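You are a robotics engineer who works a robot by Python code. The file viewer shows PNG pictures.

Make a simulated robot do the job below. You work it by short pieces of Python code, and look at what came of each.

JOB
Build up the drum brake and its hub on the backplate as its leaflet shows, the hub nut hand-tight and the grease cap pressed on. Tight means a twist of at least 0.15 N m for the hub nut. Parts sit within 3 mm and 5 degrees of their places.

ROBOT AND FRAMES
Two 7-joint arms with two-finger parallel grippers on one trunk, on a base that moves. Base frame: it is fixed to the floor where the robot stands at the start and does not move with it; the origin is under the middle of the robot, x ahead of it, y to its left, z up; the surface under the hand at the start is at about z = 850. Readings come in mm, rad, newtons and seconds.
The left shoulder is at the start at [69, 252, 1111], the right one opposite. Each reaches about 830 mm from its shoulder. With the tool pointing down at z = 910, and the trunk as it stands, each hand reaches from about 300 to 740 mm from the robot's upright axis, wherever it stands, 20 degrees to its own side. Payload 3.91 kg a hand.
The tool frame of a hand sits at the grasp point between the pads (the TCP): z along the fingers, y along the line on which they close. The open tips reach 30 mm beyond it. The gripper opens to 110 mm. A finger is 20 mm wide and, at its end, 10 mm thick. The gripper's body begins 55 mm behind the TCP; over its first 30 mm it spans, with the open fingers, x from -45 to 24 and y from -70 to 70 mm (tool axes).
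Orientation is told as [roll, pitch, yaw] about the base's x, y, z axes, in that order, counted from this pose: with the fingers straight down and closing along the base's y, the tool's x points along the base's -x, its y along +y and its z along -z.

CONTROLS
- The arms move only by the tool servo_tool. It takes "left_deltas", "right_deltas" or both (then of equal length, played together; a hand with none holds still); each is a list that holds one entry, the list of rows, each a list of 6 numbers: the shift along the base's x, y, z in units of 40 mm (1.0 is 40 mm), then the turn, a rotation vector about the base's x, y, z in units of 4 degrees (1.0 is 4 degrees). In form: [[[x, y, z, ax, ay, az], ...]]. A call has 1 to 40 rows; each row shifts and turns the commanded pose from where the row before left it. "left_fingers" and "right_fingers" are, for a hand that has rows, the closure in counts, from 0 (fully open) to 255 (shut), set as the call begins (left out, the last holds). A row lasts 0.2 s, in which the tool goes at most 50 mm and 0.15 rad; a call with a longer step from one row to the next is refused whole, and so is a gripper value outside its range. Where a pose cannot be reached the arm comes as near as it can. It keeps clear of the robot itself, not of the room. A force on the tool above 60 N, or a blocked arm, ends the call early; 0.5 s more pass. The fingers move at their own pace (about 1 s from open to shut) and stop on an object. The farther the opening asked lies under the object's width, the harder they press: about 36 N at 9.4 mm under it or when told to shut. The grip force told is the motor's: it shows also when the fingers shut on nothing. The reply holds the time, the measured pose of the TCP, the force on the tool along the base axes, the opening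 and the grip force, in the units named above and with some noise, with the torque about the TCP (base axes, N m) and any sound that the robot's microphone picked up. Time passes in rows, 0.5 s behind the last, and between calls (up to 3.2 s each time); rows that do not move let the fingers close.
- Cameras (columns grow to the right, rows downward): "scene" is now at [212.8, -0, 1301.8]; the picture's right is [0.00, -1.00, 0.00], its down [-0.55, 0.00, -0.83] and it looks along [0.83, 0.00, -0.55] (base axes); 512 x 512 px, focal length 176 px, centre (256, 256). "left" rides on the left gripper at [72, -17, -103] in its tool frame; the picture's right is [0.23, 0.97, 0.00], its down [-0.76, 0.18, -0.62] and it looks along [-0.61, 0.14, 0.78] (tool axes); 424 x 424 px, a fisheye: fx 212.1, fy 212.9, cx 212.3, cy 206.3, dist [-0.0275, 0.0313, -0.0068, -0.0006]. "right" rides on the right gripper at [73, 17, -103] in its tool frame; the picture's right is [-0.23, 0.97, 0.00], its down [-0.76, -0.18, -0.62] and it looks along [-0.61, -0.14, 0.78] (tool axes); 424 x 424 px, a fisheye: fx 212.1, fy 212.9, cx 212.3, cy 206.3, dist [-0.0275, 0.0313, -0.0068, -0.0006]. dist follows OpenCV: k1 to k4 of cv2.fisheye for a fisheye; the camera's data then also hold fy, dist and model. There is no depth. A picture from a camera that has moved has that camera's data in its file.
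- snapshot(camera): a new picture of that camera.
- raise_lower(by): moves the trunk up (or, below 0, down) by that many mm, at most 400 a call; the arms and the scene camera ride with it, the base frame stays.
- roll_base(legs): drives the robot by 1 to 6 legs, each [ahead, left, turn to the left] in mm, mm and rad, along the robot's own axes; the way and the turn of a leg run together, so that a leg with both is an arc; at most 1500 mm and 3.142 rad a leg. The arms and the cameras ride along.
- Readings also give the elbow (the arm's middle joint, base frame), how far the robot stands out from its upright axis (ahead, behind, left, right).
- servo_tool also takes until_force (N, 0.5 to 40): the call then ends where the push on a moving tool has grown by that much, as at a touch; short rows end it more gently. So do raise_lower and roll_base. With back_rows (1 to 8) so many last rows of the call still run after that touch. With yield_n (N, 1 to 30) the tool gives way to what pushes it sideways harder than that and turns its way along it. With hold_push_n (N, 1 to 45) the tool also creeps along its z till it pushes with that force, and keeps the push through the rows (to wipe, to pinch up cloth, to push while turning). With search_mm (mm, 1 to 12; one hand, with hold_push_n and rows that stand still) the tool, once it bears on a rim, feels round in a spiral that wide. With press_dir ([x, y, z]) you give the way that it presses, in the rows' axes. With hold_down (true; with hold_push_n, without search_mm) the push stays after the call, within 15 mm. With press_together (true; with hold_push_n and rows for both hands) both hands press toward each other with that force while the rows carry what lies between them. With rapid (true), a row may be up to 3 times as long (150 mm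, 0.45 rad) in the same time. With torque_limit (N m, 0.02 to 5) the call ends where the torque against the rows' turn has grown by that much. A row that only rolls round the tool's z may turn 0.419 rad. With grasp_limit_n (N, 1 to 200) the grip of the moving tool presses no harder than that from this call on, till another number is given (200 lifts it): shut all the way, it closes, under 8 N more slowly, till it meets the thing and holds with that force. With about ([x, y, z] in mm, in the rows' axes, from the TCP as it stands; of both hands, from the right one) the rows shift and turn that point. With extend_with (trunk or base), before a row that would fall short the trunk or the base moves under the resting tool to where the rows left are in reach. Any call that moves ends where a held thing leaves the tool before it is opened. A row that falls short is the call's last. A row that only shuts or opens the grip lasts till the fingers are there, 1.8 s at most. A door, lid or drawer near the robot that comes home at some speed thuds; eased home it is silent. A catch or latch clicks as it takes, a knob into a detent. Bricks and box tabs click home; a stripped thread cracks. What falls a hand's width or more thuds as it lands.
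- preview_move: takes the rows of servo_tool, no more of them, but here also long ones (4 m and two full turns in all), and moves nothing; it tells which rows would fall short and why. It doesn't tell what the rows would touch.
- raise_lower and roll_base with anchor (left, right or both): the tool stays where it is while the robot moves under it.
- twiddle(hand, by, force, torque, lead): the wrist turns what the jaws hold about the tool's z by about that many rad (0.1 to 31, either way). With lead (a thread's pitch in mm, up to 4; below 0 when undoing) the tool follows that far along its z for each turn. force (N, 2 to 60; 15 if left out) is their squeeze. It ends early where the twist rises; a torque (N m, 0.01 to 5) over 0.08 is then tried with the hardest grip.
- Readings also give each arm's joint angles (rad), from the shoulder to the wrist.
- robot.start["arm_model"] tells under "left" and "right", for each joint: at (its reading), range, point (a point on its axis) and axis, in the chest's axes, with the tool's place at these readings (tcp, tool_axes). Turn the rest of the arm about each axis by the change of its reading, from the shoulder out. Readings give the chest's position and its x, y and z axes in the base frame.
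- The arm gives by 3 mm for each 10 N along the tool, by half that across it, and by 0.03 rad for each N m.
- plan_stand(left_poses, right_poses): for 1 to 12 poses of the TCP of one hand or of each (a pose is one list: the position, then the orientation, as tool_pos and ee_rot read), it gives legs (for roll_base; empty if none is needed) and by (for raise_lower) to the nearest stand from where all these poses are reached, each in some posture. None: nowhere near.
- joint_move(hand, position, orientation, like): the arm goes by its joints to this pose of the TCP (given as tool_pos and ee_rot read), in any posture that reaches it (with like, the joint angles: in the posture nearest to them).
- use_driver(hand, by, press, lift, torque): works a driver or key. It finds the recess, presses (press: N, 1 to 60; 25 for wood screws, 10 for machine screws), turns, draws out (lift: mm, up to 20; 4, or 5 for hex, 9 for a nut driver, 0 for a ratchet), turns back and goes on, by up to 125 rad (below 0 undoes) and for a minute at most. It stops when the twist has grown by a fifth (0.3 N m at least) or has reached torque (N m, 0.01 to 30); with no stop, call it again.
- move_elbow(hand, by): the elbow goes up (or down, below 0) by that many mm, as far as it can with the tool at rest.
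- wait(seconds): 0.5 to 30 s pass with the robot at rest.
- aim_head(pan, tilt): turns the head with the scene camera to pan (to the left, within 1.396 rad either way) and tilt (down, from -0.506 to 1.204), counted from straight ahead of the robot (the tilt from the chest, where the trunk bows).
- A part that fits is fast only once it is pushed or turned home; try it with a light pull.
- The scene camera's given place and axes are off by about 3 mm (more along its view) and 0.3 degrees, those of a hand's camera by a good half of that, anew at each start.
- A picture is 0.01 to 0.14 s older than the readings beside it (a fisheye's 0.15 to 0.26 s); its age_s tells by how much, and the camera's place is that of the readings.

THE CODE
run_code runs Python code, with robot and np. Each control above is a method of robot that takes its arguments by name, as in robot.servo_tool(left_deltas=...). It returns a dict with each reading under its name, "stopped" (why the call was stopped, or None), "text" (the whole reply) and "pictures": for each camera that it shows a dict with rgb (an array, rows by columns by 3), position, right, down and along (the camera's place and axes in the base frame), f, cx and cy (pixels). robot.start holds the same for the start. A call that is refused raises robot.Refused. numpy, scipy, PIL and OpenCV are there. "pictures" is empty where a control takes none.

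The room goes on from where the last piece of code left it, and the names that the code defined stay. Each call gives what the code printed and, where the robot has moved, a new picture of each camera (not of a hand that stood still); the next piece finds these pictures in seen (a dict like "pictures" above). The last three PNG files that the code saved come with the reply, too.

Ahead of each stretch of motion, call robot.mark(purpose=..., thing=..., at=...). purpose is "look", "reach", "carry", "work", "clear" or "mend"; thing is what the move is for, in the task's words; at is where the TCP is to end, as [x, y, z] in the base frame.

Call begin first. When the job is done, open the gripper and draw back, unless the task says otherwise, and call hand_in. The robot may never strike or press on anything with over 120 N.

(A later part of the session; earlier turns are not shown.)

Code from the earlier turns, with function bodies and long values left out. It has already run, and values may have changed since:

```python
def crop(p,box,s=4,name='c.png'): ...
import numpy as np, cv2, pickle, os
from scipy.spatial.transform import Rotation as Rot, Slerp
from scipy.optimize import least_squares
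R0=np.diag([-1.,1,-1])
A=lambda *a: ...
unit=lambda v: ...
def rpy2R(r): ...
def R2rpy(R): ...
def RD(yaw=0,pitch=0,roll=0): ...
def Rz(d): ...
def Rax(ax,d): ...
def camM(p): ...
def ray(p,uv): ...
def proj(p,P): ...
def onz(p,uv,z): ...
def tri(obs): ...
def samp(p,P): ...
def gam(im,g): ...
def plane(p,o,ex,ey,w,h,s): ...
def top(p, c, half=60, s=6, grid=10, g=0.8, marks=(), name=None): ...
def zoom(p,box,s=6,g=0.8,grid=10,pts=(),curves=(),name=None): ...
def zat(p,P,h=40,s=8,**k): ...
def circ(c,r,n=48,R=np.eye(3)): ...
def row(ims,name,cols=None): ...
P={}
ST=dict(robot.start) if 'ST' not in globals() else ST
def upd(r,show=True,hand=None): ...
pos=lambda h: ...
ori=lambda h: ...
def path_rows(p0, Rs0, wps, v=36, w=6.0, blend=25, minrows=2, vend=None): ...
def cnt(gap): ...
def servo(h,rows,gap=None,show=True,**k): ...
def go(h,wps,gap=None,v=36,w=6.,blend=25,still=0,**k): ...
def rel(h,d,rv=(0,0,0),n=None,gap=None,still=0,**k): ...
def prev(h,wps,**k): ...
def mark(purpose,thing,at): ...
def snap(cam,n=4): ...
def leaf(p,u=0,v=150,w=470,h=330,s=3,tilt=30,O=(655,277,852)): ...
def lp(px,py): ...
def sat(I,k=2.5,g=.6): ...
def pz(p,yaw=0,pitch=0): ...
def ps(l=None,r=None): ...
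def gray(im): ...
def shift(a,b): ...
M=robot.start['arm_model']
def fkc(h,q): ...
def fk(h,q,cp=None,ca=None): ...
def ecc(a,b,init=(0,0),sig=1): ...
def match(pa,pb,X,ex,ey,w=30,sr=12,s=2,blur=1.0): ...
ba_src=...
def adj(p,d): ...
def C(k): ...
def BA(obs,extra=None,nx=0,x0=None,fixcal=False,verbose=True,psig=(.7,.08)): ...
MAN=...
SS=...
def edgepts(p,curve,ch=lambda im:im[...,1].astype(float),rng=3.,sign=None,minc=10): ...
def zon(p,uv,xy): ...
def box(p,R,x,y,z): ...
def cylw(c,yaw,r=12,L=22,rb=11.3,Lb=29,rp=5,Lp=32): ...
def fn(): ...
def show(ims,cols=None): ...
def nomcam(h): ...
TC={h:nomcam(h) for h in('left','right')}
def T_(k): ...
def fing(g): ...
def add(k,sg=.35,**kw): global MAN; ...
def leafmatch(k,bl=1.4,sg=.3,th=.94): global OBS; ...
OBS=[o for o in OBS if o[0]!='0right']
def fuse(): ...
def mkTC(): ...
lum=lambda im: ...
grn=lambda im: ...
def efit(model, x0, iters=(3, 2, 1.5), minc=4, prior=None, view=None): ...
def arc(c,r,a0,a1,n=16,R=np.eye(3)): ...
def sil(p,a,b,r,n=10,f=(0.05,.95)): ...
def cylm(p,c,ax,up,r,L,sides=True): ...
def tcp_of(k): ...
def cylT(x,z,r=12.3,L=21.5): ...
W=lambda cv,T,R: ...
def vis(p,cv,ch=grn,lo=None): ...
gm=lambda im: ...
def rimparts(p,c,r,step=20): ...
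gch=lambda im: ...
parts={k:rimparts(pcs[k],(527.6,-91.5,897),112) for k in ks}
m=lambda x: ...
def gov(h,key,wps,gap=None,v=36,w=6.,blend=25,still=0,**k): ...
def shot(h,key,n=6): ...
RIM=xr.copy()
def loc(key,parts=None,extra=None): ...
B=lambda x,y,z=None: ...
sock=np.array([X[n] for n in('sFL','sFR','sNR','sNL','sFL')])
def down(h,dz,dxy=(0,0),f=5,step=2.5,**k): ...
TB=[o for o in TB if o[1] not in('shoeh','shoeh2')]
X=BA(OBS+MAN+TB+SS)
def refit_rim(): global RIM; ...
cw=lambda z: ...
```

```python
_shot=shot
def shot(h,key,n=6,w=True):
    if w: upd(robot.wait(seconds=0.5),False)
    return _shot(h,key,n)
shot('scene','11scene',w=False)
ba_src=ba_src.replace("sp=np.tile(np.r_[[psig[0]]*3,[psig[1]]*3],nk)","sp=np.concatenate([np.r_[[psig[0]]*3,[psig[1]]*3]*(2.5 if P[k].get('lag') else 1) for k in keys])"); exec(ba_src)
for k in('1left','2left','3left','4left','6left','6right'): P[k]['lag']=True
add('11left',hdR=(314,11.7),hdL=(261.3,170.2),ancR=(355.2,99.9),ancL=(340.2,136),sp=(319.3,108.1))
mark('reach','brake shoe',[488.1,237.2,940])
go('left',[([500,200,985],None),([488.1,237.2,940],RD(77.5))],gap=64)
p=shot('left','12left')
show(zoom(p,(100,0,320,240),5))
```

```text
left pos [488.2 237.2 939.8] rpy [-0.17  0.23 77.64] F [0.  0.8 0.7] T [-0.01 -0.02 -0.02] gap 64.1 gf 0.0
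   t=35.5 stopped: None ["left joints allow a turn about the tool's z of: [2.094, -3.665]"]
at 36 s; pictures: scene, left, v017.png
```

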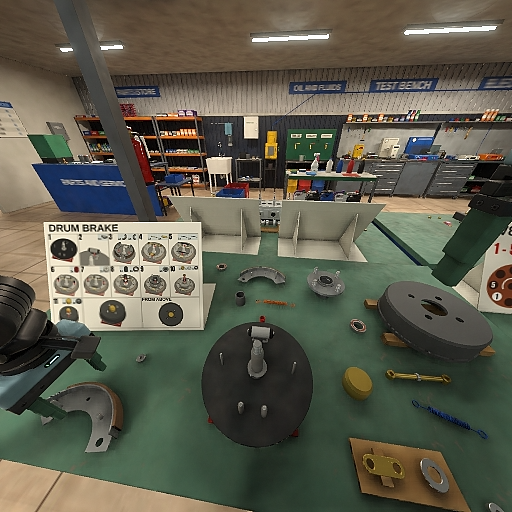

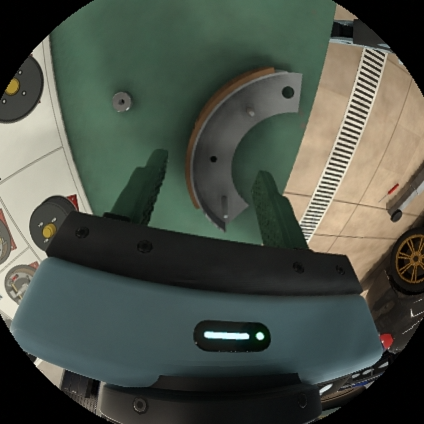

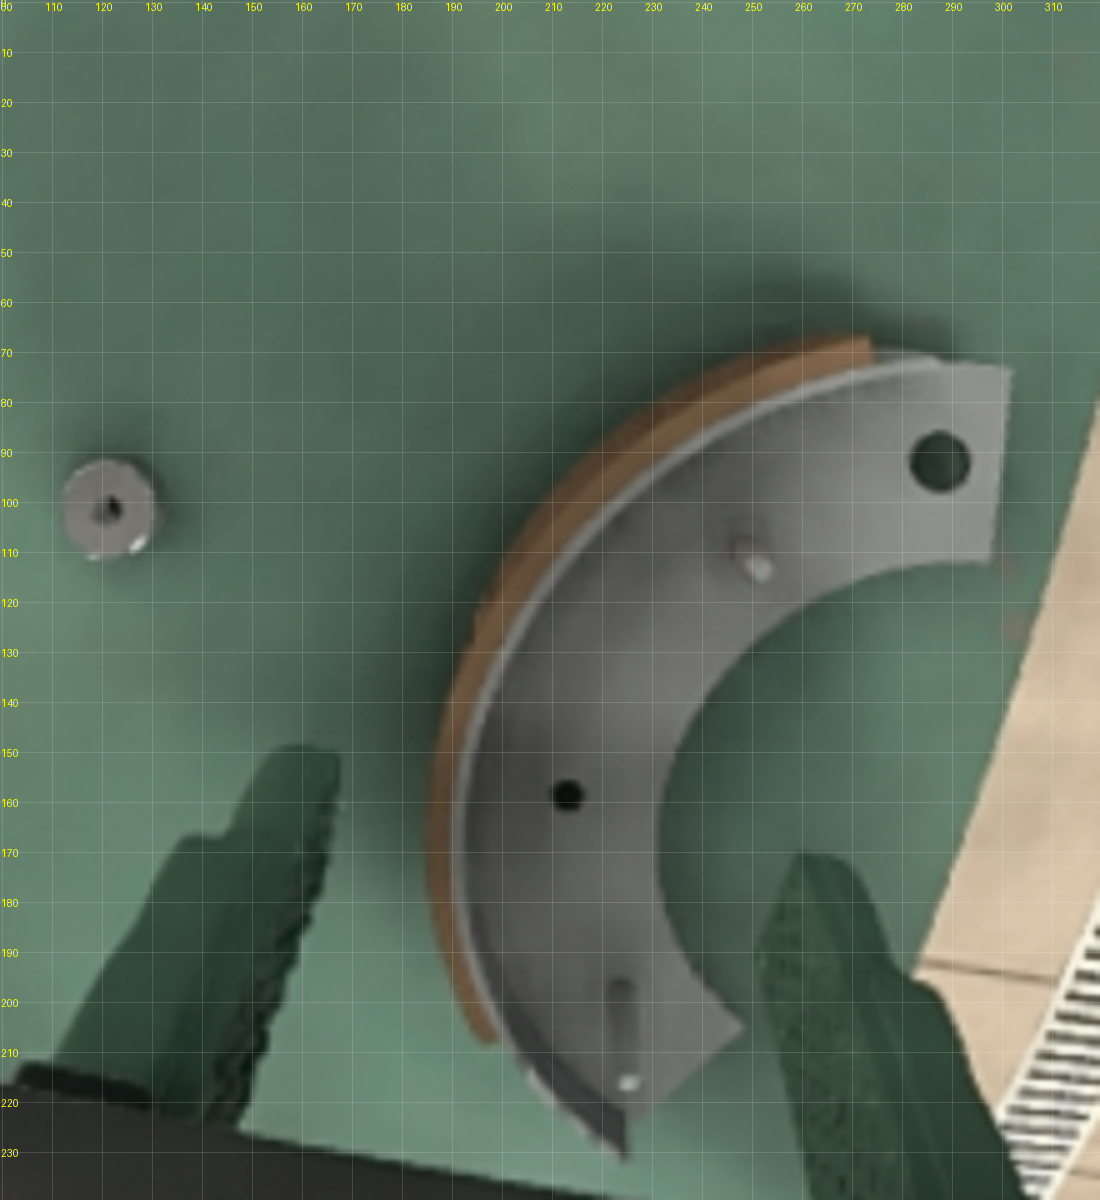

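```python
def blob(p,uv,r=6,dark=True,ch=lum):
    G=ch(p['rgb']); u,v=np.meshgrid(np.arange(G.shape[1]),np.arange(G.shape[0])); c=A(uv)
    for _ in range(4):
        d=np.hypot(u-c[0],v-c[1]); bg=np.median(G[(d>r)&(d<r+1.5)]); g=(bg-G) if dark else (G-bg)
        mx=np.percentile(g[d<r*.5],70); w=np.clip((g/mx-.25)/.5,0,1)*(d<=r); c=A((w*u).sum(),(w*v).sum())/w.sum()
    return c,2*np.sqrt(w.sum()/np.pi)
h1=blob(p,(213,158.6),5); h2=blob(p,(287.5,91.8),8); print(h1,h2)
add('12left',.3,shoeh=h1[0],shoeh2=h2[0],s1ti=(248.3,204.8),s1ai=(297.4,111.8),s1ao=(302,73.4),s1p1=(225.3,216.2),s1p2=(251.3,113.3),s1rim=(224.6,232))
leafmatch('12left',1.2,.4)
X=BA(OBS+MAN+TB+SS); mkTC(); refit_rim()
for n in X:
    if n.startswith(('sh','s1','hd','anc','sp')): print(n,X[n])
p=C('12left'); print(TC['left']['position'],tcp_of('12left')[0])
red=lambda im:im[...,0].astype(float)-im[...,1]
def shoem(p,c,a0,sg,ri,ro,zw,zr):
    return [(p,arc([c[0],c[1],zw],ri,a0-sg*75,a0+sg*50,40),gm,0),(p,arc([c[0],c[1],zr],ro,a0-sg*5,a0+sg*25,20),gm,0),(p,arc([c[0],c[1],zr],ro-4.5,a0-sg*55,a0+sg*25,30),red,0)]
xs=efit(lambda x:shoem(p,x[:2],-4.5,1,x[2],x[3],867,881.5),[412.9,253.9,56,97.5],minc=1.5)
show(zoom(p,(170,50,320,240),5,curves=[i[1] for i in shoem(p,xs[:2],-4.5,1,xs[2],xs[3],867,881.5)]))
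```

```text
(array([212.85, 158.61]), np.float64(6.57829479343157)) (array([287.48,  91.94]), np.float64(12.234795295493795))
12left 3
left [ 0.11  0.53 -0.12 -0.12  0.02 -0.14] +- [0.75 1.06 0.93 0.11 0.1  0.1 ]
right [ 0.91 -0.42 -2.57  0.09  0.1   0.13] +- [1.39 1.33 1.42 0.15 0.14 0.14]
scene [ 2.59  3.4   0.01 -0.18  0.18 -0.01] +- [1.17 1.33 1.21 0.13 0.1  0.11]
0left [-0.01  0.45  0.22 -0.04 -0.01 -0.02] n 15 med 0.15 max 0.54
0right [ 0.16  0.   -0.37  0.01  0.01  0.03] n 8 med 0.25 max 0.44
0scene [-0.09  0.06  0.06  0.   -0.04 -0.02] n 17 med 0.14 max 0.34
11left [-0.02 -0.25  0.07  0.01 -0.   -0.  ] n 5 med 0.06 max 0.11
12left [-0.06  0.03  0.01 -0.    0.04 -0.02] n 11 med 0.12 max 0.41
1left [-0.13 -0.62 -0.96  0.   -0.02  0.01] n 60 med 0.02 max 0.22
1scene [ 0.16  0.04 -0.16  0.    0.   -0.01] n 48 med 0.06 max 0.37
2left [ 0.8   0.22 -0.25  0.05 -0.02  0.07] n 44 med 0.02 max 0.10
2scene [ 0.23  0.08 -0.06 -0.01  0.02 -0.  ] n 9 med 0.12 max 0.40
3left [ 0.64 -0.75  0.06 -0.07 -0.02  0.03] n 11 med 0.17 max 0.47
3scene [ 0.02  0.02  0.04 -0.    0.01  0.01] n 50 med 0.06 max 0.17
4left [-0.42  0.85 -0.62 -0.06 -0.08 -0.03] n 6 med 0.20 max 0.35
6left [-0.26 -0.67 -0.23  0.1  -0.01  0.01] n 9 med 0.14 max 0.29
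6right [-0.12 -0.41 -0.14  0.02  0.04 -0.03] n 9 med 0.24 max 0.34
6scene [-0.17 -0.01  0.12 -0.01  0.02  0.03] n 55 med 0.11 max 0.77
fit [527.72 -91.27 898.91 113.8 ] rms 0.18 n [8, 8, 8, 8, 8, 8, 8, 8, 8, 8, 8, 8, 8, 8, 8, 8, 8, 8, 8, 8, 8, 8, 8, 7, 8, 8, 8, 8, 8, 8, 8, 8, 8, 8, 8, 8, 8, 8, 8, 8, 8, 8, 8, 8, 8, 8]
ancL [459.43 -62.78 929.18]
ancR [ 454.79 -102.54  929.22]
anch [ 396.35 -295.02  867.96]
hdL [537.02 -18.1  940.6 ]
hdR [ 519.08 -164.49  941.13]
s1ai [414.36 197.71 866.49]
s1ao [415.27 162.77 866.94]
s1lin [502.43 296.68 880.74]
s1p1 [474.9  291.54 895.62]
s1p2 [458.07 200.42 879.82]
s1rim [473.12 328.04 880.62]
s1ti [447.82 300.69 866.46]
s1to [469.23 328.85 865.78]
shoeh [487.03 248.12 865.95]
shoeh2 [426.05 181.28 866.57]
sp [527.29 -91.46 993.79]
[  73.53  -16.72 -103.37] [488.   238.24 939.6 ]
fit [413.66 254.55  56.23  98.09] rms 0.28 n [40, 20, 30]
at 36 s; pictures: v018.png
```

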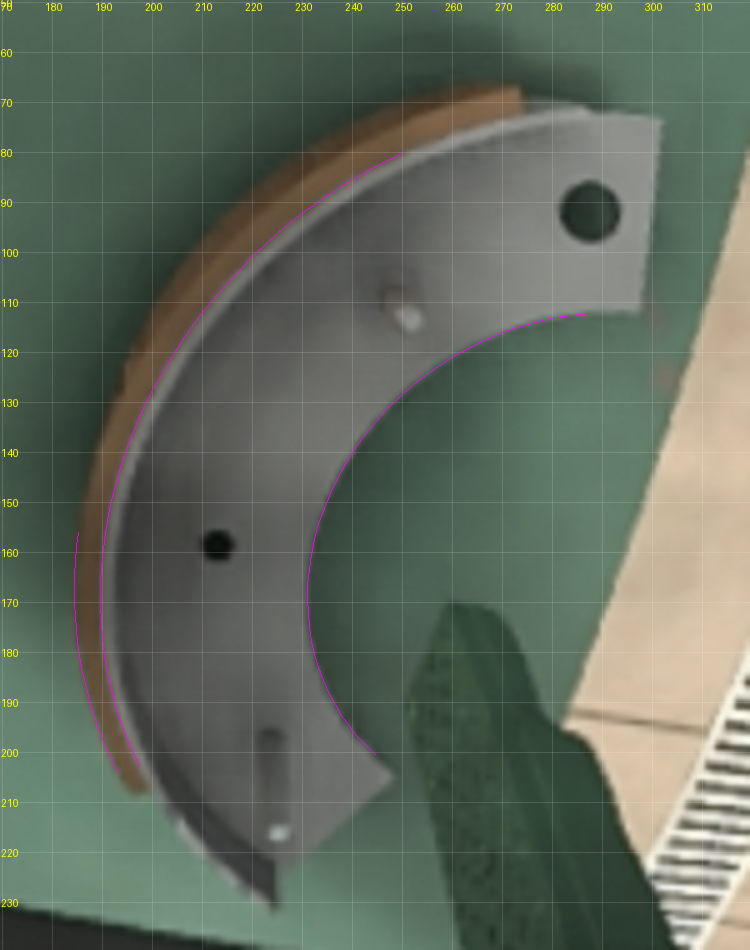

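```python
mark('reach','brake shoe',[489,237.8,886])
gov('left','12left',[([489,237.8,886],RD(77.5))],v=18)
rel('left',[0,0,0],n=1,gap=0)
p=shot('left','13left')
mark('carry','brake shoe',[489,230,990])
go('left',[([489,237.8,930],None),([495,215,990],RD(70))],v=25)
p=shot('left','14left')
show([zoom(T_(k),(150,40,340,250),4) for k in('13left','14left')])
for k in('13left','14left'): print(blob(T_(k),(210,194),6),blob(T_(k),(314,104),11,dark=True))
```

```text
left pos [490.8 238.4 886.8] rpy [-0.29  0.11 77.64] F [ 0.8 -0.1  0.4] T [0.02 0.02 0.03] gap 64.1 gf 0.0
   t=37.3 stopped: None ["left joints allow a turn about the tool's z of: [2.269, -3.665]"]
left pos [490.5 238.4 886.6] rpy [-0.29  0.06 77.46] F [-0.3  0.5  0.3] T [-0.1   0.01  0.02] gap 41.7 gf 35.9
   t=38.4 stopped: None ["left joints allow a turn about the tool's z of: [2.269, -3.665]"]
left pos [495.9 213.7 990.4] rpy [ 0.11 -0.34 69.79] F [-0.2 -0.1 -1.7] T [-0.02 -0.02  0.01] gap 41.7 gf 35.3
   t=40.7 stopped: None ["left joints allow a turn about the tool's z of: [2.094, -3.665]"]
(array([212.74, 191.86]), np.float64(8.191035447829517)) (array([315.  , 105.96]), np.float64(16.48652747481758))
(array([207.68, 195.08]), np.float64(7.895102776040178)) (array([314.13, 105.24]), np.float64(14.090771370625951))
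at 41 s; pictures: scene, left, v019.png
```

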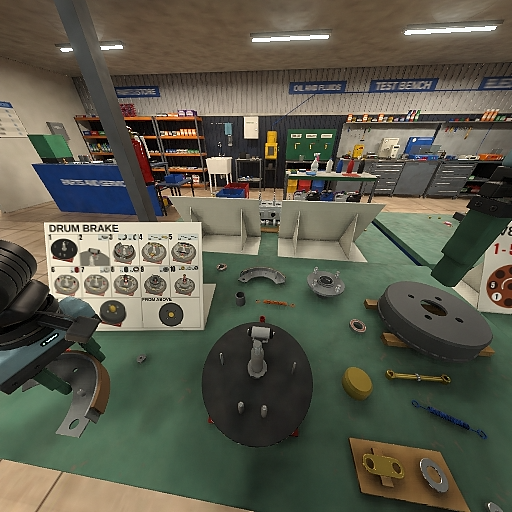

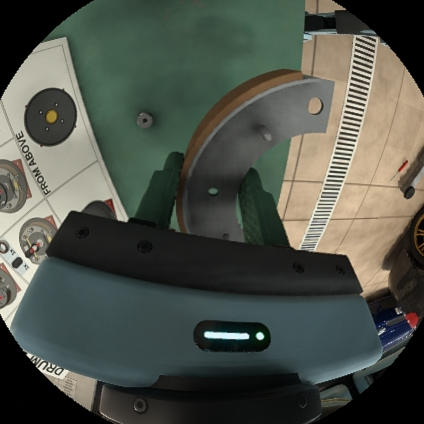

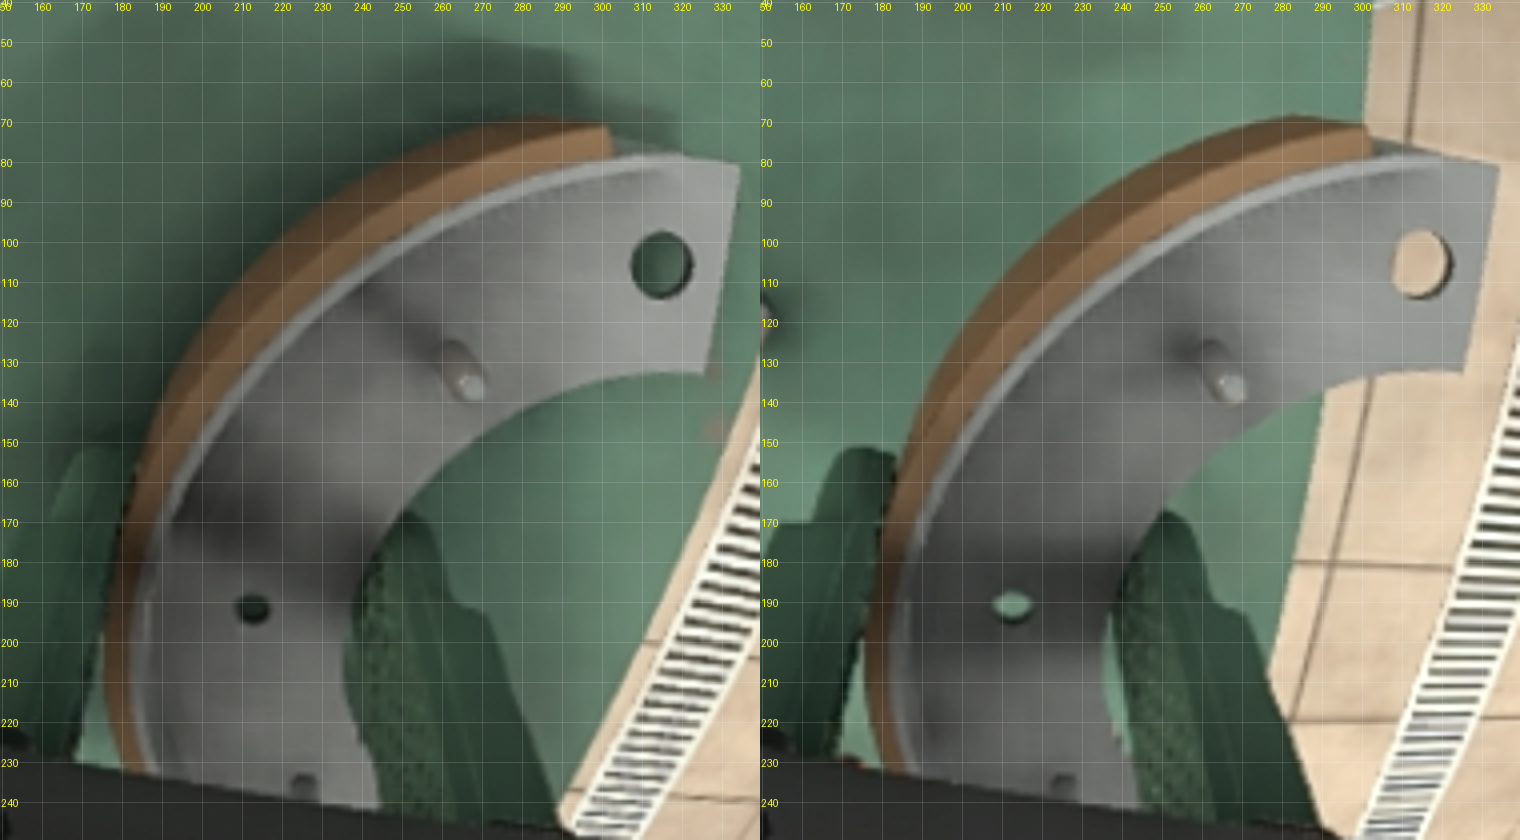

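```python
def intool(k,uv,z):
    t=T_(k); d=ray(t,uv); return t['position']+d*(z-t['position'][2])/d[2]
for z in(18,19,20,21):
    a,b=intool('13left',(212.74,191.86),z),intool('13left',(315,105.96),z); print(z,a,b,np.linalg.norm(a-b))
print(np.linalg.norm((X['hdR']-X['ancR'])[:2]),np.linalg.norm((X['hdL']-X['ancL'])[:2]))
def fit2(loc_pts,world_pts,yaw0,w=None,Rt=None):
    w=np.ones(len(loc_pts)) if w is None else A(w); Rt=R0 if Rt is None else Rt
    f=lambda x:np.concatenate([wi*((Rz(x[2])@Rt@A(a))[:2]+x[:2]-A(b)[:2]) for a,b,wi in zip(loc_pts,world_pts,w)])
    s=least_squares(f,[world_pts[0][0],world_pts[0][1],yaw0]); print('pose',s.x,'res',s.fun); return s.x
hH,hA=intool('13left',(212.74,191.86),19.5),intool('13left',(315,105.96),19.5)
t=fit2([hH,hA],[X['hdR'],X['ancR']],-14,[1.3,1])
wp=[([505,120,1050],RD(45)),([510,-150,1050],RD(t[2])),([t[0],t[1],1010],None),([t[0],t[1],970],None)]
prev('left',wp)
```

```text
18 [-8.37  2.8  18.  ] [68.64 48.07 18.  ] 89.32915076358607
19 [-9.04  2.96 19.  ] [68.6  48.61 19.  ] 90.065139711992
20 [-9.72  3.12 20.  ] [68.56 49.14 20.  ] 90.80112866039792
21 [-10.39   3.28  21.  ] [68.52 49.68 21.  ] 91.53711760880383
89.28456950079496 89.54224668141144
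pose [ 509.56 -165.56  -13.49] res [ 0.4  -0.39 -0.52  0.5 ]
every row is in reach
at 41 s; pictures: scene
```

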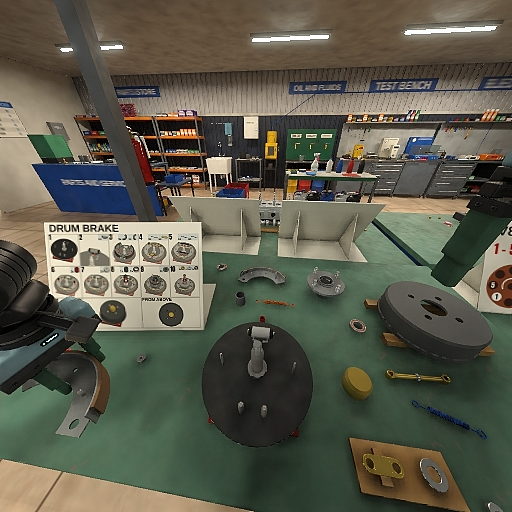

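```python
hH,hA=intool('13left',(212.74,191.86),18.3),intool('13left',(315,105.96),18.3)
t=fit2([hH,hA],[X['hdR'],X['ancR']],-14,[1.3,1])
wp=[([505,120,1050],RD(45)),([510,-150,1050],RD(t[2])),([t[0],t[1],1010],None),([t[0],t[1],968],None)]
mark('carry','brake shoe',[t[0],t[1],968])
go('left',wp)
p=shot('left','15left'); T,R=loc('15left')
print('H',T+R@hH,X['hdR'],'A',T+R@hA,X['ancR'])
show(zoom(C('15left'),(150,40,400,250),5,g=.7,pts=[X['hdR'],X['ancR'],X['ancL'],X['hdL'],X['sp']],curves=[circ(RIM[:3],RIM[3],90)]))
```

```text
pose [ 510.16 -165.33  -13.49] res [ 0.09 -0.09 -0.12  0.12]
left pos [ 508.7 -165.3  967.5] rpy [  0.34   0.29 -13.46] F [ 1.  -0.3 -2.8] T [-0.07 -0.02  0.  ] gap 41.7 gf 35.4
   t=45.4 stopped: None ["left joints allow a turn about the tool's z of: [1.396, -4.887]"]
fit [-0.25  0.52  0.63 -0.01 -0.01  0.  ] rms 0.15 n [8, 8, 8]
15left tcp [ 509.76 -165.68  967.01] rpy [  0.33   0.31 -13.48] reading [ 508.7 -165.3  967.6] [80, 100, 120]
H [ 518.68 -164.78  948.68] [ 519.08 -164.49  941.13] A [ 454.19 -102.66  949.36] [ 454.79 -102.54  929.22]
at 46 s; pictures: scene, left, v020.png
```

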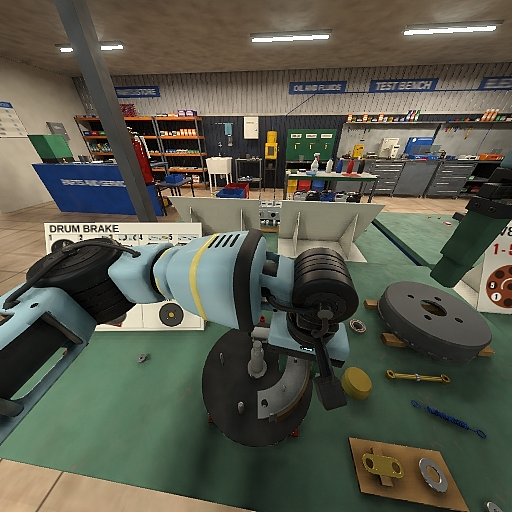

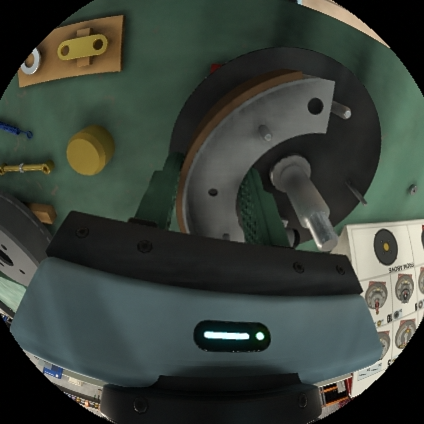

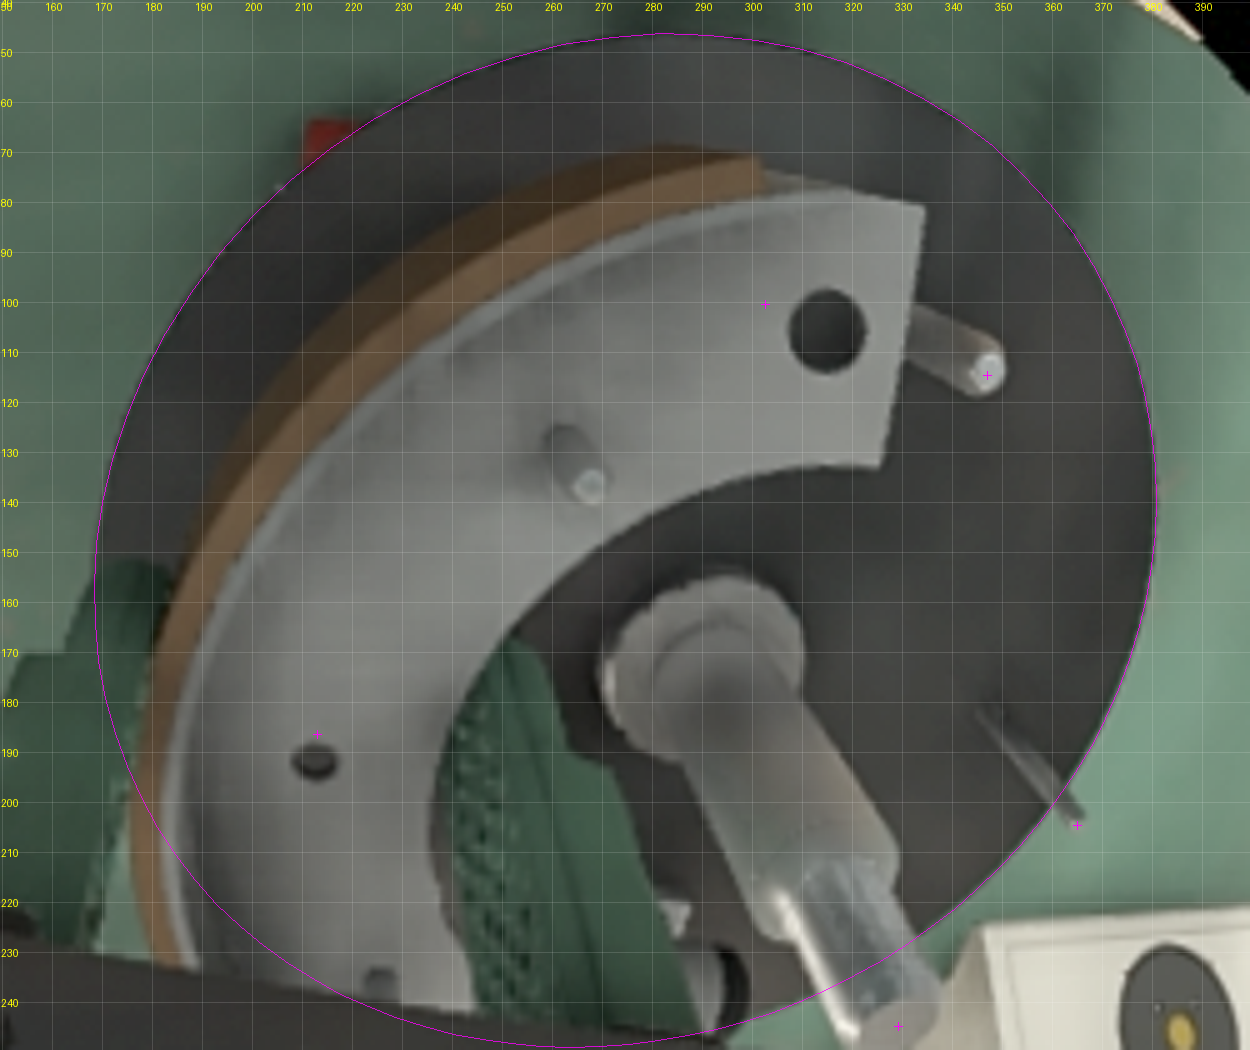

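```python
mark('carry','brake shoe',[510,-165.3,935])
down('left',38,(-.1,.25),f=5,step=2.5)
p=shot('left','16left'); T,R=loc('16left')
show(zoom(C('16left'),(150,40,400,250),5,g=.7,pts=[X['hdR'],X['ancR'],X['ancL'],X['hdL'],X['sp']],curves=[circ(RIM[:3],RIM[3],90)]))
```

```text
left pos [ 509.7 -164.6  936.2] rpy [  0.34   0.4  -13.46] F [-0.7 -0.2 -2.5] T [0.01 0.01 0.  ] gap 41.7 gf 36.1
   t=49.5 stopped: stopped in row 15 (left hand): the force on the tool changed by as much as was asked; the commanded pose now lies on the row's line, as far along as the tool got ["left joints allow a turn about the tool's z of: [1.396, -4.538]", "stopped in row 15 (left hand): the force on the tool changed by as much as was asked; the commanded pose now lies on the row's line, as far along as the tool got"]
fit [-1.   -0.22  2.37  0.   -0.02 -0.01] rms 0.31 n [8, 8, 8]
16left tcp [ 510.18 -165.02  935.08] rpy [  0.31   0.34 -13.47] reading [ 508.1 -163.4  937.4] [80, 100, 120]
at 50 s; pictures: scene, left, v021.png
```

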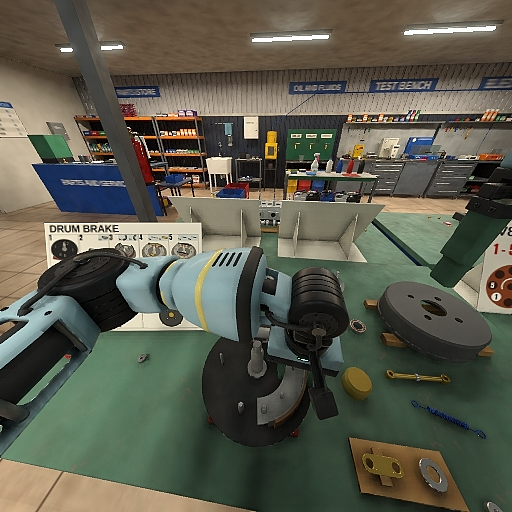

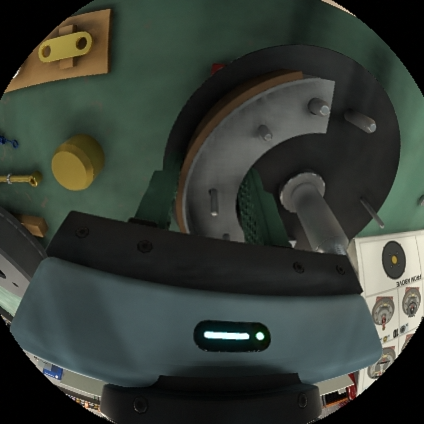

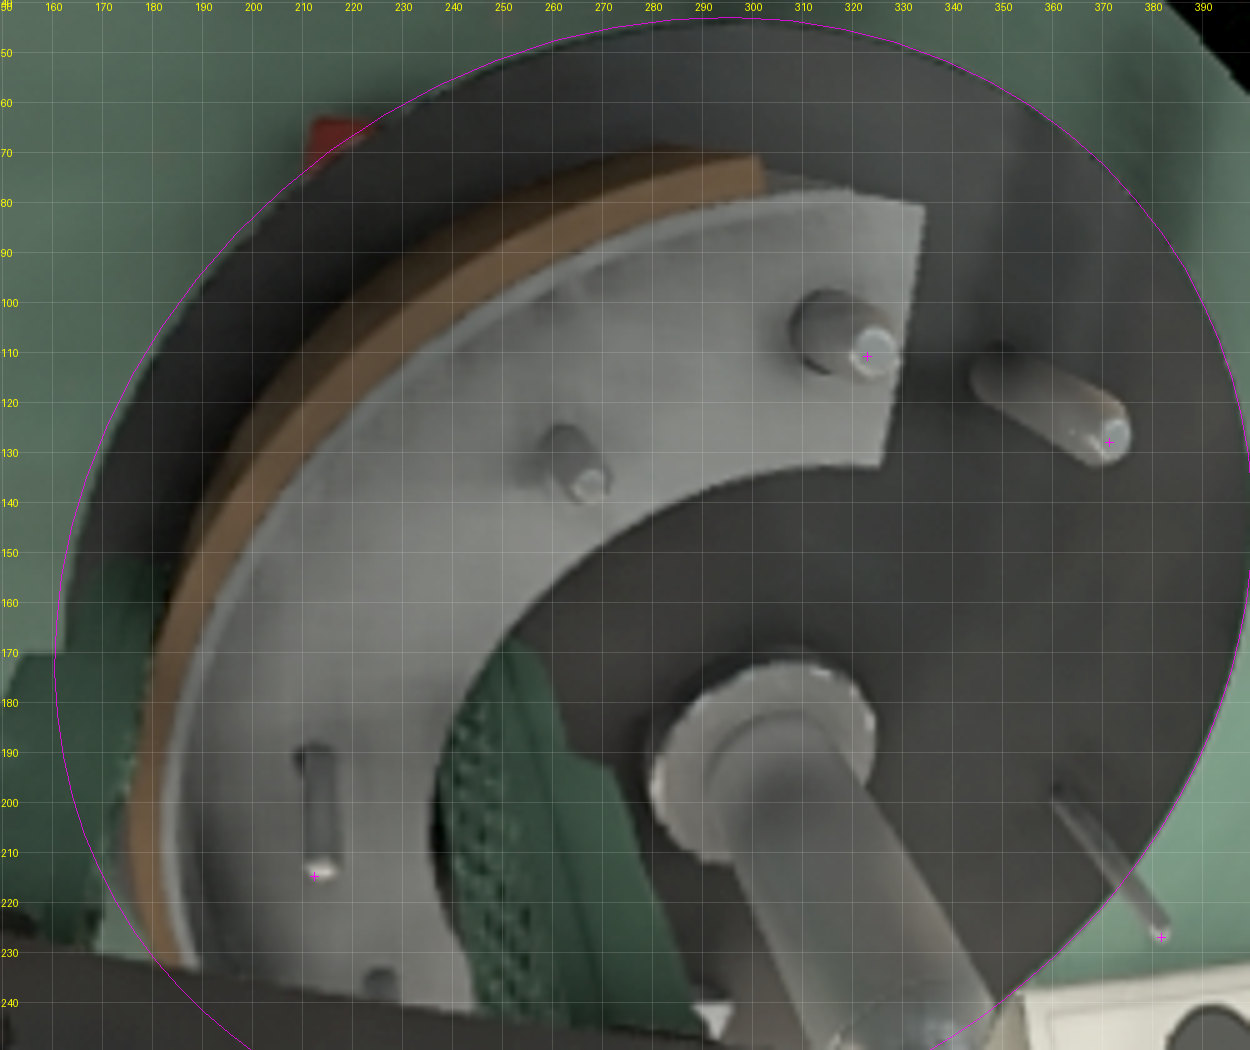

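```python
mark('clear','brake shoe',[450,170,1080])
rel('left',[0,0,-.8],n=2,gap=58)
q=pos('left')
go('left',[(q+A(0,0,110),None),([480,-20,1075],RD(10)),([450,170,1080],RD(25))],blend=20)
shot('scene','17scene')
show([zoom(C('17scene'),(205,255,355,330),9,g=.8)])
show([zoom(C('0scene'),(235,238,355,285),9,g=.8),zoom(C('6left'),(0,0,130,185),5)])
```

```text
left pos [ 508.6 -164.1  937.5] rpy [  0.34   0.4  -13.46] F [0.  0.8 0.1] T [-0.02  0.    0.03] gap 57.7 gf 0.1
   t=50.7 stopped: None ["left joints allow a turn about the tool's z of: [1.396, -4.538]"]
left pos [ 448.2  169.4 1078.2] rpy [-0.29 -0.11 24.92] F [0.  0.1 0.3] T [0.   0.   0.02] gap 57.7 gf 0.1
   t=54.2 stopped: None ["left joints allow a turn about the tool's z of: [1.745, -4.363]"]
at 55 s; pictures: scene, left, v022.png
```

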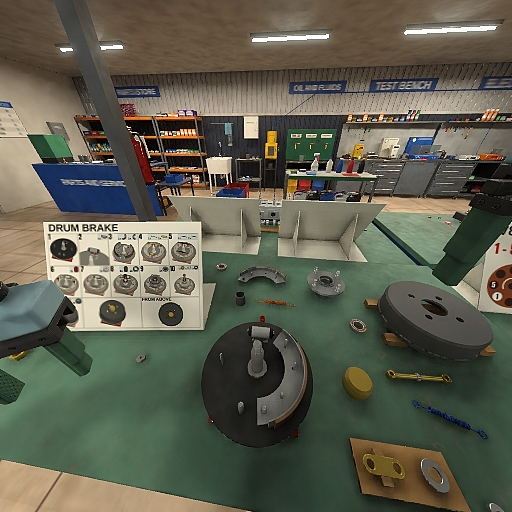

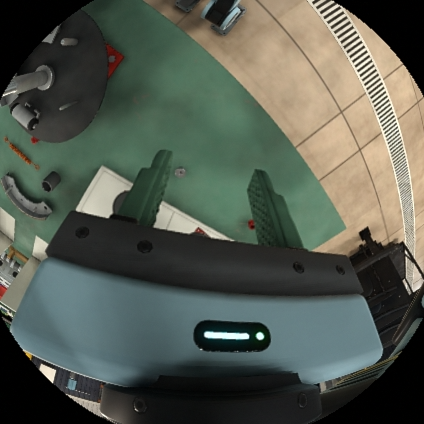

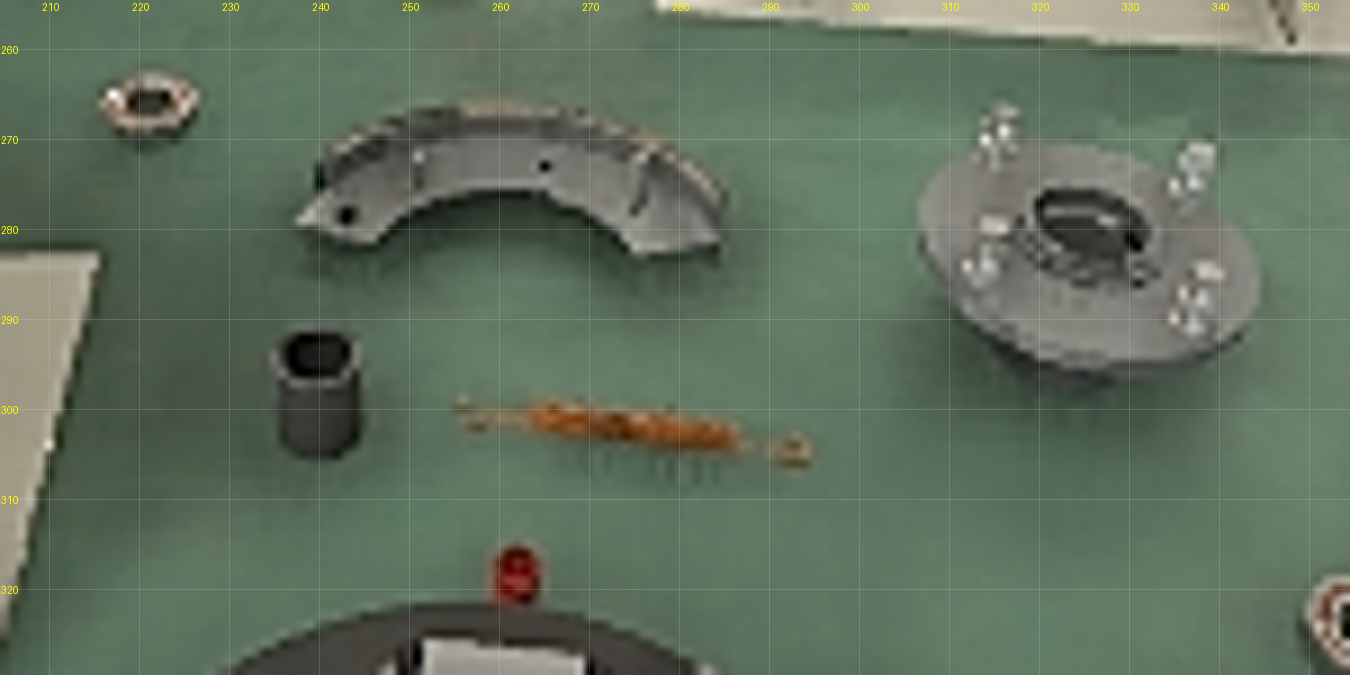

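```python
loc('17scene'); sc=C('17scene')
H2=onz(sc,(265,273),867); A2=onz(sc,(243.1,278.5),867); print(H2,A2,np.linalg.norm(H2-A2))
def shoe_c(H,Aa,sg):
    d=(H-Aa)[:2]; n=unit(A(-d[1],d[0]))*sg; c=(H+Aa)[:2]/2+n*np.sqrt(73.6**2-89.4**2/4); return c,np.degrees(np.arctan2(*(H[:2]-c)[::-1]))
c2,a2=shoe_c(H2,A2,-1); print(c2,a2)
g2=np.r_[c2+77.1*Rz(a2+8)[:2,0],886]; y2=a2+8-90; print(g2,y2)
def ik(h,p,R,cp,n=30,seed=0):
    m=M[h]; lo,hi=np.array(m['range']).T; Cc=A(ST['chest axes']).T; rs=np.random.RandomState(seed); out=[]
    def f(q):
        t,Rr,_=fk(h,q,A(cp),Cc); return np.r_[(t-p)/100,Rot.from_matrix(Rr@R.T).as_rotvec()]
    for i in range(n):
        q0=np.clip(A(ST[h+'_joint angles'])+rs.randn(7)*(.5 if i else 0),lo+.06,hi-.06)
        s=least_squares(f,q0,bounds=(lo+.03,hi-.03),max_nfev=40)
        if np.linalg.norm(s.fun)<.005: out.append(s.x)
    return out
cp=A(ST['chest position']); print(cp,ST['chest axes'],ST['right_joint angles'])
for d in([100,0],[120,60],[140,0],[140,60],[170,0],[100,120],[200,0]):
    o=ik('right',g2,RD(y2),cp+A(*d,0),4); print(d,len(o),o[0] if o else '')
ps(None,[pz(g2,y2),pz(g2+A(0,0,60),y2)])
```

```text
fit [-0.01 -0.06 -0.02  0.   -0.   -0.  ] rms 0.18 n [8, 8, 8, 8, 8, 8, 8, 8, 8]
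[ 881.04 -127.08  867.  ] [849.01 -44.01 867.  ] 89.02951955715652
[ 810.47 -106.58] -16.199134591801464
[ 886.78 -117.57  886.  ] -98.19913459180147
[ 191.1  -85.1 1123.3] [[0.8768, -0.0008, -0.4808], [0.001, 1.0, 0.0], [0.4808, -0.0005, 0.8768]] [0.363, 2.382, 0.749, 1.983, -0.637, 1.614, -2.325]
[100, 0] 0 
[120, 60] 0 
[140, 0] 0 
[140, 60] 0 
[170, 0] 0 
[100, 120] 0 
[200, 0] 0 
legs: [[75.0, 75.0, 0.0], [0.0, 0.0, 0.524]] | by: 0.0
at 55 s; pictures: scene
```

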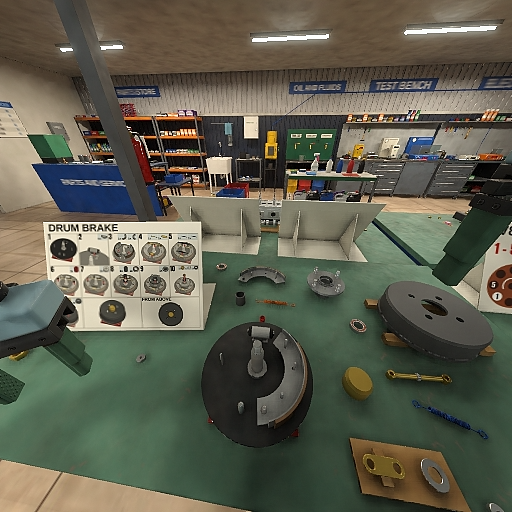

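```python
def ik1(h,p,R,cp,q0,it=200):
    m=M[h]; lo,hi=np.array(m['range']).T; Cc=A(ST['chest axes']).T; q=A(q0).copy()
    def f(q):
        t,Rr,_=fk(h,q,A(cp),Cc); return np.r_[(t-p)/300,Rot.from_matrix(Rr@R.T).as_rotvec()]
    for i in range(it):
        e=f(q)
        if np.linalg.norm(e)<1e-3: break
        J=np.array([(f(q+1e-5*d)-e)/1e-5 for d in np.eye(7)]).T
        dq=-J.T@np.linalg.solve(J@J.T+1e-3*np.eye(6),e); dq*=min(1,.25/abs(dq).max()); q=np.clip(q+dq,lo+.02,hi-.02)
    t,_,pts=fk(h,q,A(cp),Cc)
    return q,np.linalg.norm(f(q)),pts
q,e,pts=ik1('right',pos('right'),ori('right'),cp,ST['right_joint angles']); print(q,e); print(pts, np.linalg.norm(pts[3]-pts[1]),np.linalg.norm(pts[5]-pts[3]))
for d in([100,120],[140,60],[170,0],[170,60],[200,0],[200,60]):
    q,e,pts=ik1('right',g2,RD(y2),cp+A(*d,0),ST['right_joint angles'],60); print(d,q,round(e,3),pts[3],np.linalg.norm(pts[5]-pts[1]))
```

```text
[ 0.36  2.38  0.75  1.98 -0.64  1.61 -2.32] 2.8740442086328994e-06
[[ 208.45 -267.12 1113.68]
 [ 208.38 -337.12 1113.68]
 [ 218.41 -405.88 1185.37]
 [ 265.45 -551.64 1363.46]
 [ 345.07 -493.21 1391.89]
 [ 488.19 -341.3  1401.19]
 [ 488.25 -341.3  1346.1 ]] 334.1626911000067 308.67479681358594
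[100, 120] [-1.09  2.55  1.49  1.13 -1.55  1.48 -0.66] 0.501 [ 600.29 -379.45 1104.04] 572.7731650592112
[140, 60] [-1.1   2.55  1.51  1.31 -1.58  1.49 -0.45] 0.55 [ 640.25 -439.42 1102.6 ] 543.8959469000089
[170, 0] [-1.1   2.55  1.5   1.42 -1.59  1.49 -0.27] 0.69 [ 670.27 -499.43 1103.2 ] 525.1334533131401
[170, 60] [-1.1   2.55  1.5   1.44 -1.59  1.49 -0.37] 0.442 [ 670.27 -439.43 1103.14] 521.6144664359554
[200, 0] [-1.1   2.55  1.5   1.53 -1.6   1.49 -0.19] 0.607 [ 700.24 -499.42 1102.46] 504.02181007815665
[200, 60] [-1.08  2.55  1.48  1.56 -1.58  1.47 -0.29] 0.347 [ 700.34 -439.47 1106.38] 497.70511523443844
at 55 s; pictures: none, as the robot has not moved
```

```python
print(ST['left_joint angles'])
rs=np.random.RandomState(1); lo,hi=np.array(M['right']['range']).T
for nm,p_,y_,d in(('grasp',g2,y2,[150,0]),('grasp',g2,y2,[110,0]),('place',A(527,-15,936),1,[0,0])):
    print(nm,d)
    for s in([2,.5,-1.2,1.5,-1,1.8,0],[2,.5,1.2,1.5,1,1.8,0],[2,.5,-1.2,1.5,2,-1.8,0],[2,.5,1.2,1.5,-2,-1.8,0],[2,.5,-1.2,1.5,-1,1.8,-2],[2,.5,-1.2,1.5,2,-1.8,2]):
        q,e,pts=ik1('right',p_,RD(y_),cp+A(*d,0),s,60)
        if e<.002: print('  ',q,'elbow',pts[3],np.linalg.norm(pts[5]-pts[1]).round())
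```

```text
[2.356, 1.112, -1.251, 2.412, -1.047, 1.838, -1.314]
grasp [150, 0]
   [ 1.96  0.14 -1.5   1.13 -1.7   1.57 -0.45] elbow [ 690.16 -355.56 1078.54] 573.0
   [ 2.03  0.14 -1.62  1.13  1.55 -1.5   2.7 ] elbow [ 691.61 -355.85 1097.5 ] 573.0
   [ 2.05  0.14 -1.65  1.13 -1.56  1.48 -0.45] elbow [ 691.84 -355.45 1102.74] 573.0
   [ 1.98  0.15 -1.54  1.13  1.48 -1.55  2.69] elbow [ 690.76 -355.85 1084.94] 573.0
grasp [110, 0]
   [ 1.97  0.03 -1.49  0.82 -1.7   1.56 -0.63] elbow [ 650.46 -316.03 1083.11] 610.0
   [ 2.03  0.03 -1.62  0.83  1.57 -1.5   2.51] elbow [ 651.45 -316.32 1096.69] 610.0
   [ 2.04  0.03 -1.65  0.82 -1.54  1.49 -0.63] elbow [ 651.58 -316.08 1099.78] 610.0
   [ 1.99  0.03 -1.53  0.83  1.48 -1.54  2.51] elbow [ 650.82 -316.3  1087.17] 610.0
place [0, 0]
   [ 1.93  0.03 -1.4   1.77 -1.68  1.76 -1.45] elbow [ 539.23 -318.42 1070.73] 453.0
   [ 2.1   0.05 -1.56  1.77  1.6  -1.57  1.7 ] elbow [ 542.06 -323.34 1124.66] 453.0
   [ 2.09  0.05 -1.55  1.77 -1.55  1.58 -1.44] elbow [ 542.16 -323.36 1121.2 ] 453.0
   [ 1.99  0.04 -1.46  1.77  1.51 -1.69  1.7 ] elbow [ 541.37 -321.31 1090.83] 453.0
at 55 s; pictures: none, as the robot has not moved
```

```python
cp2=cp+A(130,0,0)
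qt,e,pts=ik1('right',g2+A(-10,0,115),RD(y2),cp2,[2.3,.2,-1.85,1.1,-1.3,1.4,-.45],60); print(qt,e,pts[3])
q0=A(ST['right_joint angles'])
for s in np.linspace(0,1,11):
    t_,R_,pts=fk('right',q0+(qt-q0)*s,cp2); print(t_,'z',R_[:,2],'elbow',pts[3],'wrist',pts[5])
```

```text
[ 2.34  0.09 -1.81  1.03 -1.23  1.53 -0.53] 0.0001913170387455984 [ 662.62 -339.92 1194.41]
[ 618.11 -340.83 1211.46] z [ 0.  0. -1.] elbow [ 395.28 -551.57 1363.56] wrist [ 617.75 -340.99 1401.56]
[ 636.36 -431.53 1223.27] z [ 0.12  0.22 -0.97] elbow [ 353.09 -607.28 1309.81] wrist [ 613.28 -472.89 1407.37]
[ 650.15 -507.63 1198.58] z [ 0.21  0.41 -0.89] elbow [ 335.43 -646.89 1238.97] wrist [ 609.74 -586.28 1366.86]
[ 674.51 -548.92 1145.21] z [ 0.25  0.58 -0.78] elbow [ 347.12 -667.41 1163.6 ] wrist [ 627.44 -659.43 1292.56]
[ 714.86 -543.79 1081.91] z [ 0.21  0.71 -0.67] elbow [ 386.86 -667.33 1097.33] wrist [ 674.32 -679.13 1209.12]
[ 764.26 -492.84 1027.87] z [ 0.11  0.79 -0.6 ] elbow [ 447.49 -646.83 1051.81] wrist [ 742.72 -643.48 1141.81]
[ 808.97 -408.64  993.33] z [-0.03  0.8  -0.59] elbow [ 517.61 -607.72 1034.3 ] wrist [ 814.24 -561.59 1106.1 ]
[ 838.39 -311.49  977.27] z [-0.16  0.73 -0.66] elbow [ 584.16 -553.19 1046.19] wrist [ 869.5  -450.31 1103.37]
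[ 852.53 -222.54  973.17] z [-0.23  0.56 -0.79] elbow [ 635.27 -487.35 1083.1 ] wrist [ 897.1  -329.12 1124.15]
[ 861.53 -156.67  978.57] z [-0.19  0.31 -0.93] elbow [ 662.59 -414.77 1136.21] wrist [ 896.91 -214.82 1156.06]
[ 876.73 -117.59 1001.  ] z [ 0.  0. -1.] elbow [ 662.62 -339.92 1194.41] wrist [ 876.71 -117.59 1191.09]
at 55 s; pictures: none, as the robot has not moved
```

```python
gh=g2+A(-25,0,215)
qt,e,pts=ik1('right',gh,RD(y2),cp2,[2.4,.2,-1.85,1.1,-1.3,1.4,-.45],60); print(qt,e,pts[3])
print(min(fk('right',q0+(qt-q0)*s,cp2)[0][2] for s in np.linspace(0,1,21)))
assert e<.002
mark('reach','brake shoe',g2+A(0,0,54))
upd(robot.roll_base(legs=[[130,0,0]])); print(ST['robot x, y, heading'],ST['stands out'])
upd(robot.joint_move(hand='right',position=[float(v) for v in gh],orientation=[float(v) for v in R2rpy(RD(y2))],like=[float(v) for v in qt]),True,'right'); print(ST['right_joint angles'])
go('right',[(g2+A(0,0,54),RD(y2))],gap=64)
p=shot('right','18right'); shot('scene','18scene',w=False)
show(zoom(p,(100,30,320,250),5))
```

```text
[ 2.49  0.08 -1.77  0.97 -1.13  1.68 -0.56] 1.8368049329732933e-05 [ 645.59 -333.04 1245.07]
1044.2525697995438
left pos [ 578.2  170.5 1077.6] rpy [-0.29 -0.17 24.98] F [ 1.1 -0.2  0.4] T [-0.03 -0.01  0.  ] gap 57.7 gf 0.0
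right pos [ 619.2 -340.8 1211.4] rpy [ 0.   -0.06  0.  ] F [-1.3  0.7  0.5] T [0.04 0.01 0.02] gap 110.2 gf 0.0
   t=56.5 stopped: None []
[271.4, -86.5, 0.005] [400.0, 299.0, 606.0, 546.0]
right pos [ 862.4 -115.2 1101.4] rpy [ -0.17   0.34 -98.2 ] F [-0.1  1.1  0.7] T [-0.03  0.   -0.04] gap 110.2 gf 0.2
   t=63.5 stopped: None []
[2.484, 0.079, -1.742, 0.965, -1.152, 1.693, -0.55]
right pos [ 886.1 -121.   939.8] rpy [  0.17  -0.29 -98.2 ] F [-1.3 -0.4  0.5] T [-0.03 -0.03  0.  ] gap 64.0 gf 0.0
   t=65.2 stopped: None ["right joints allow a turn about the tool's z of: [3.665, -2.443]"]
at 66 s; pictures: scene, right, left, v024.png
```

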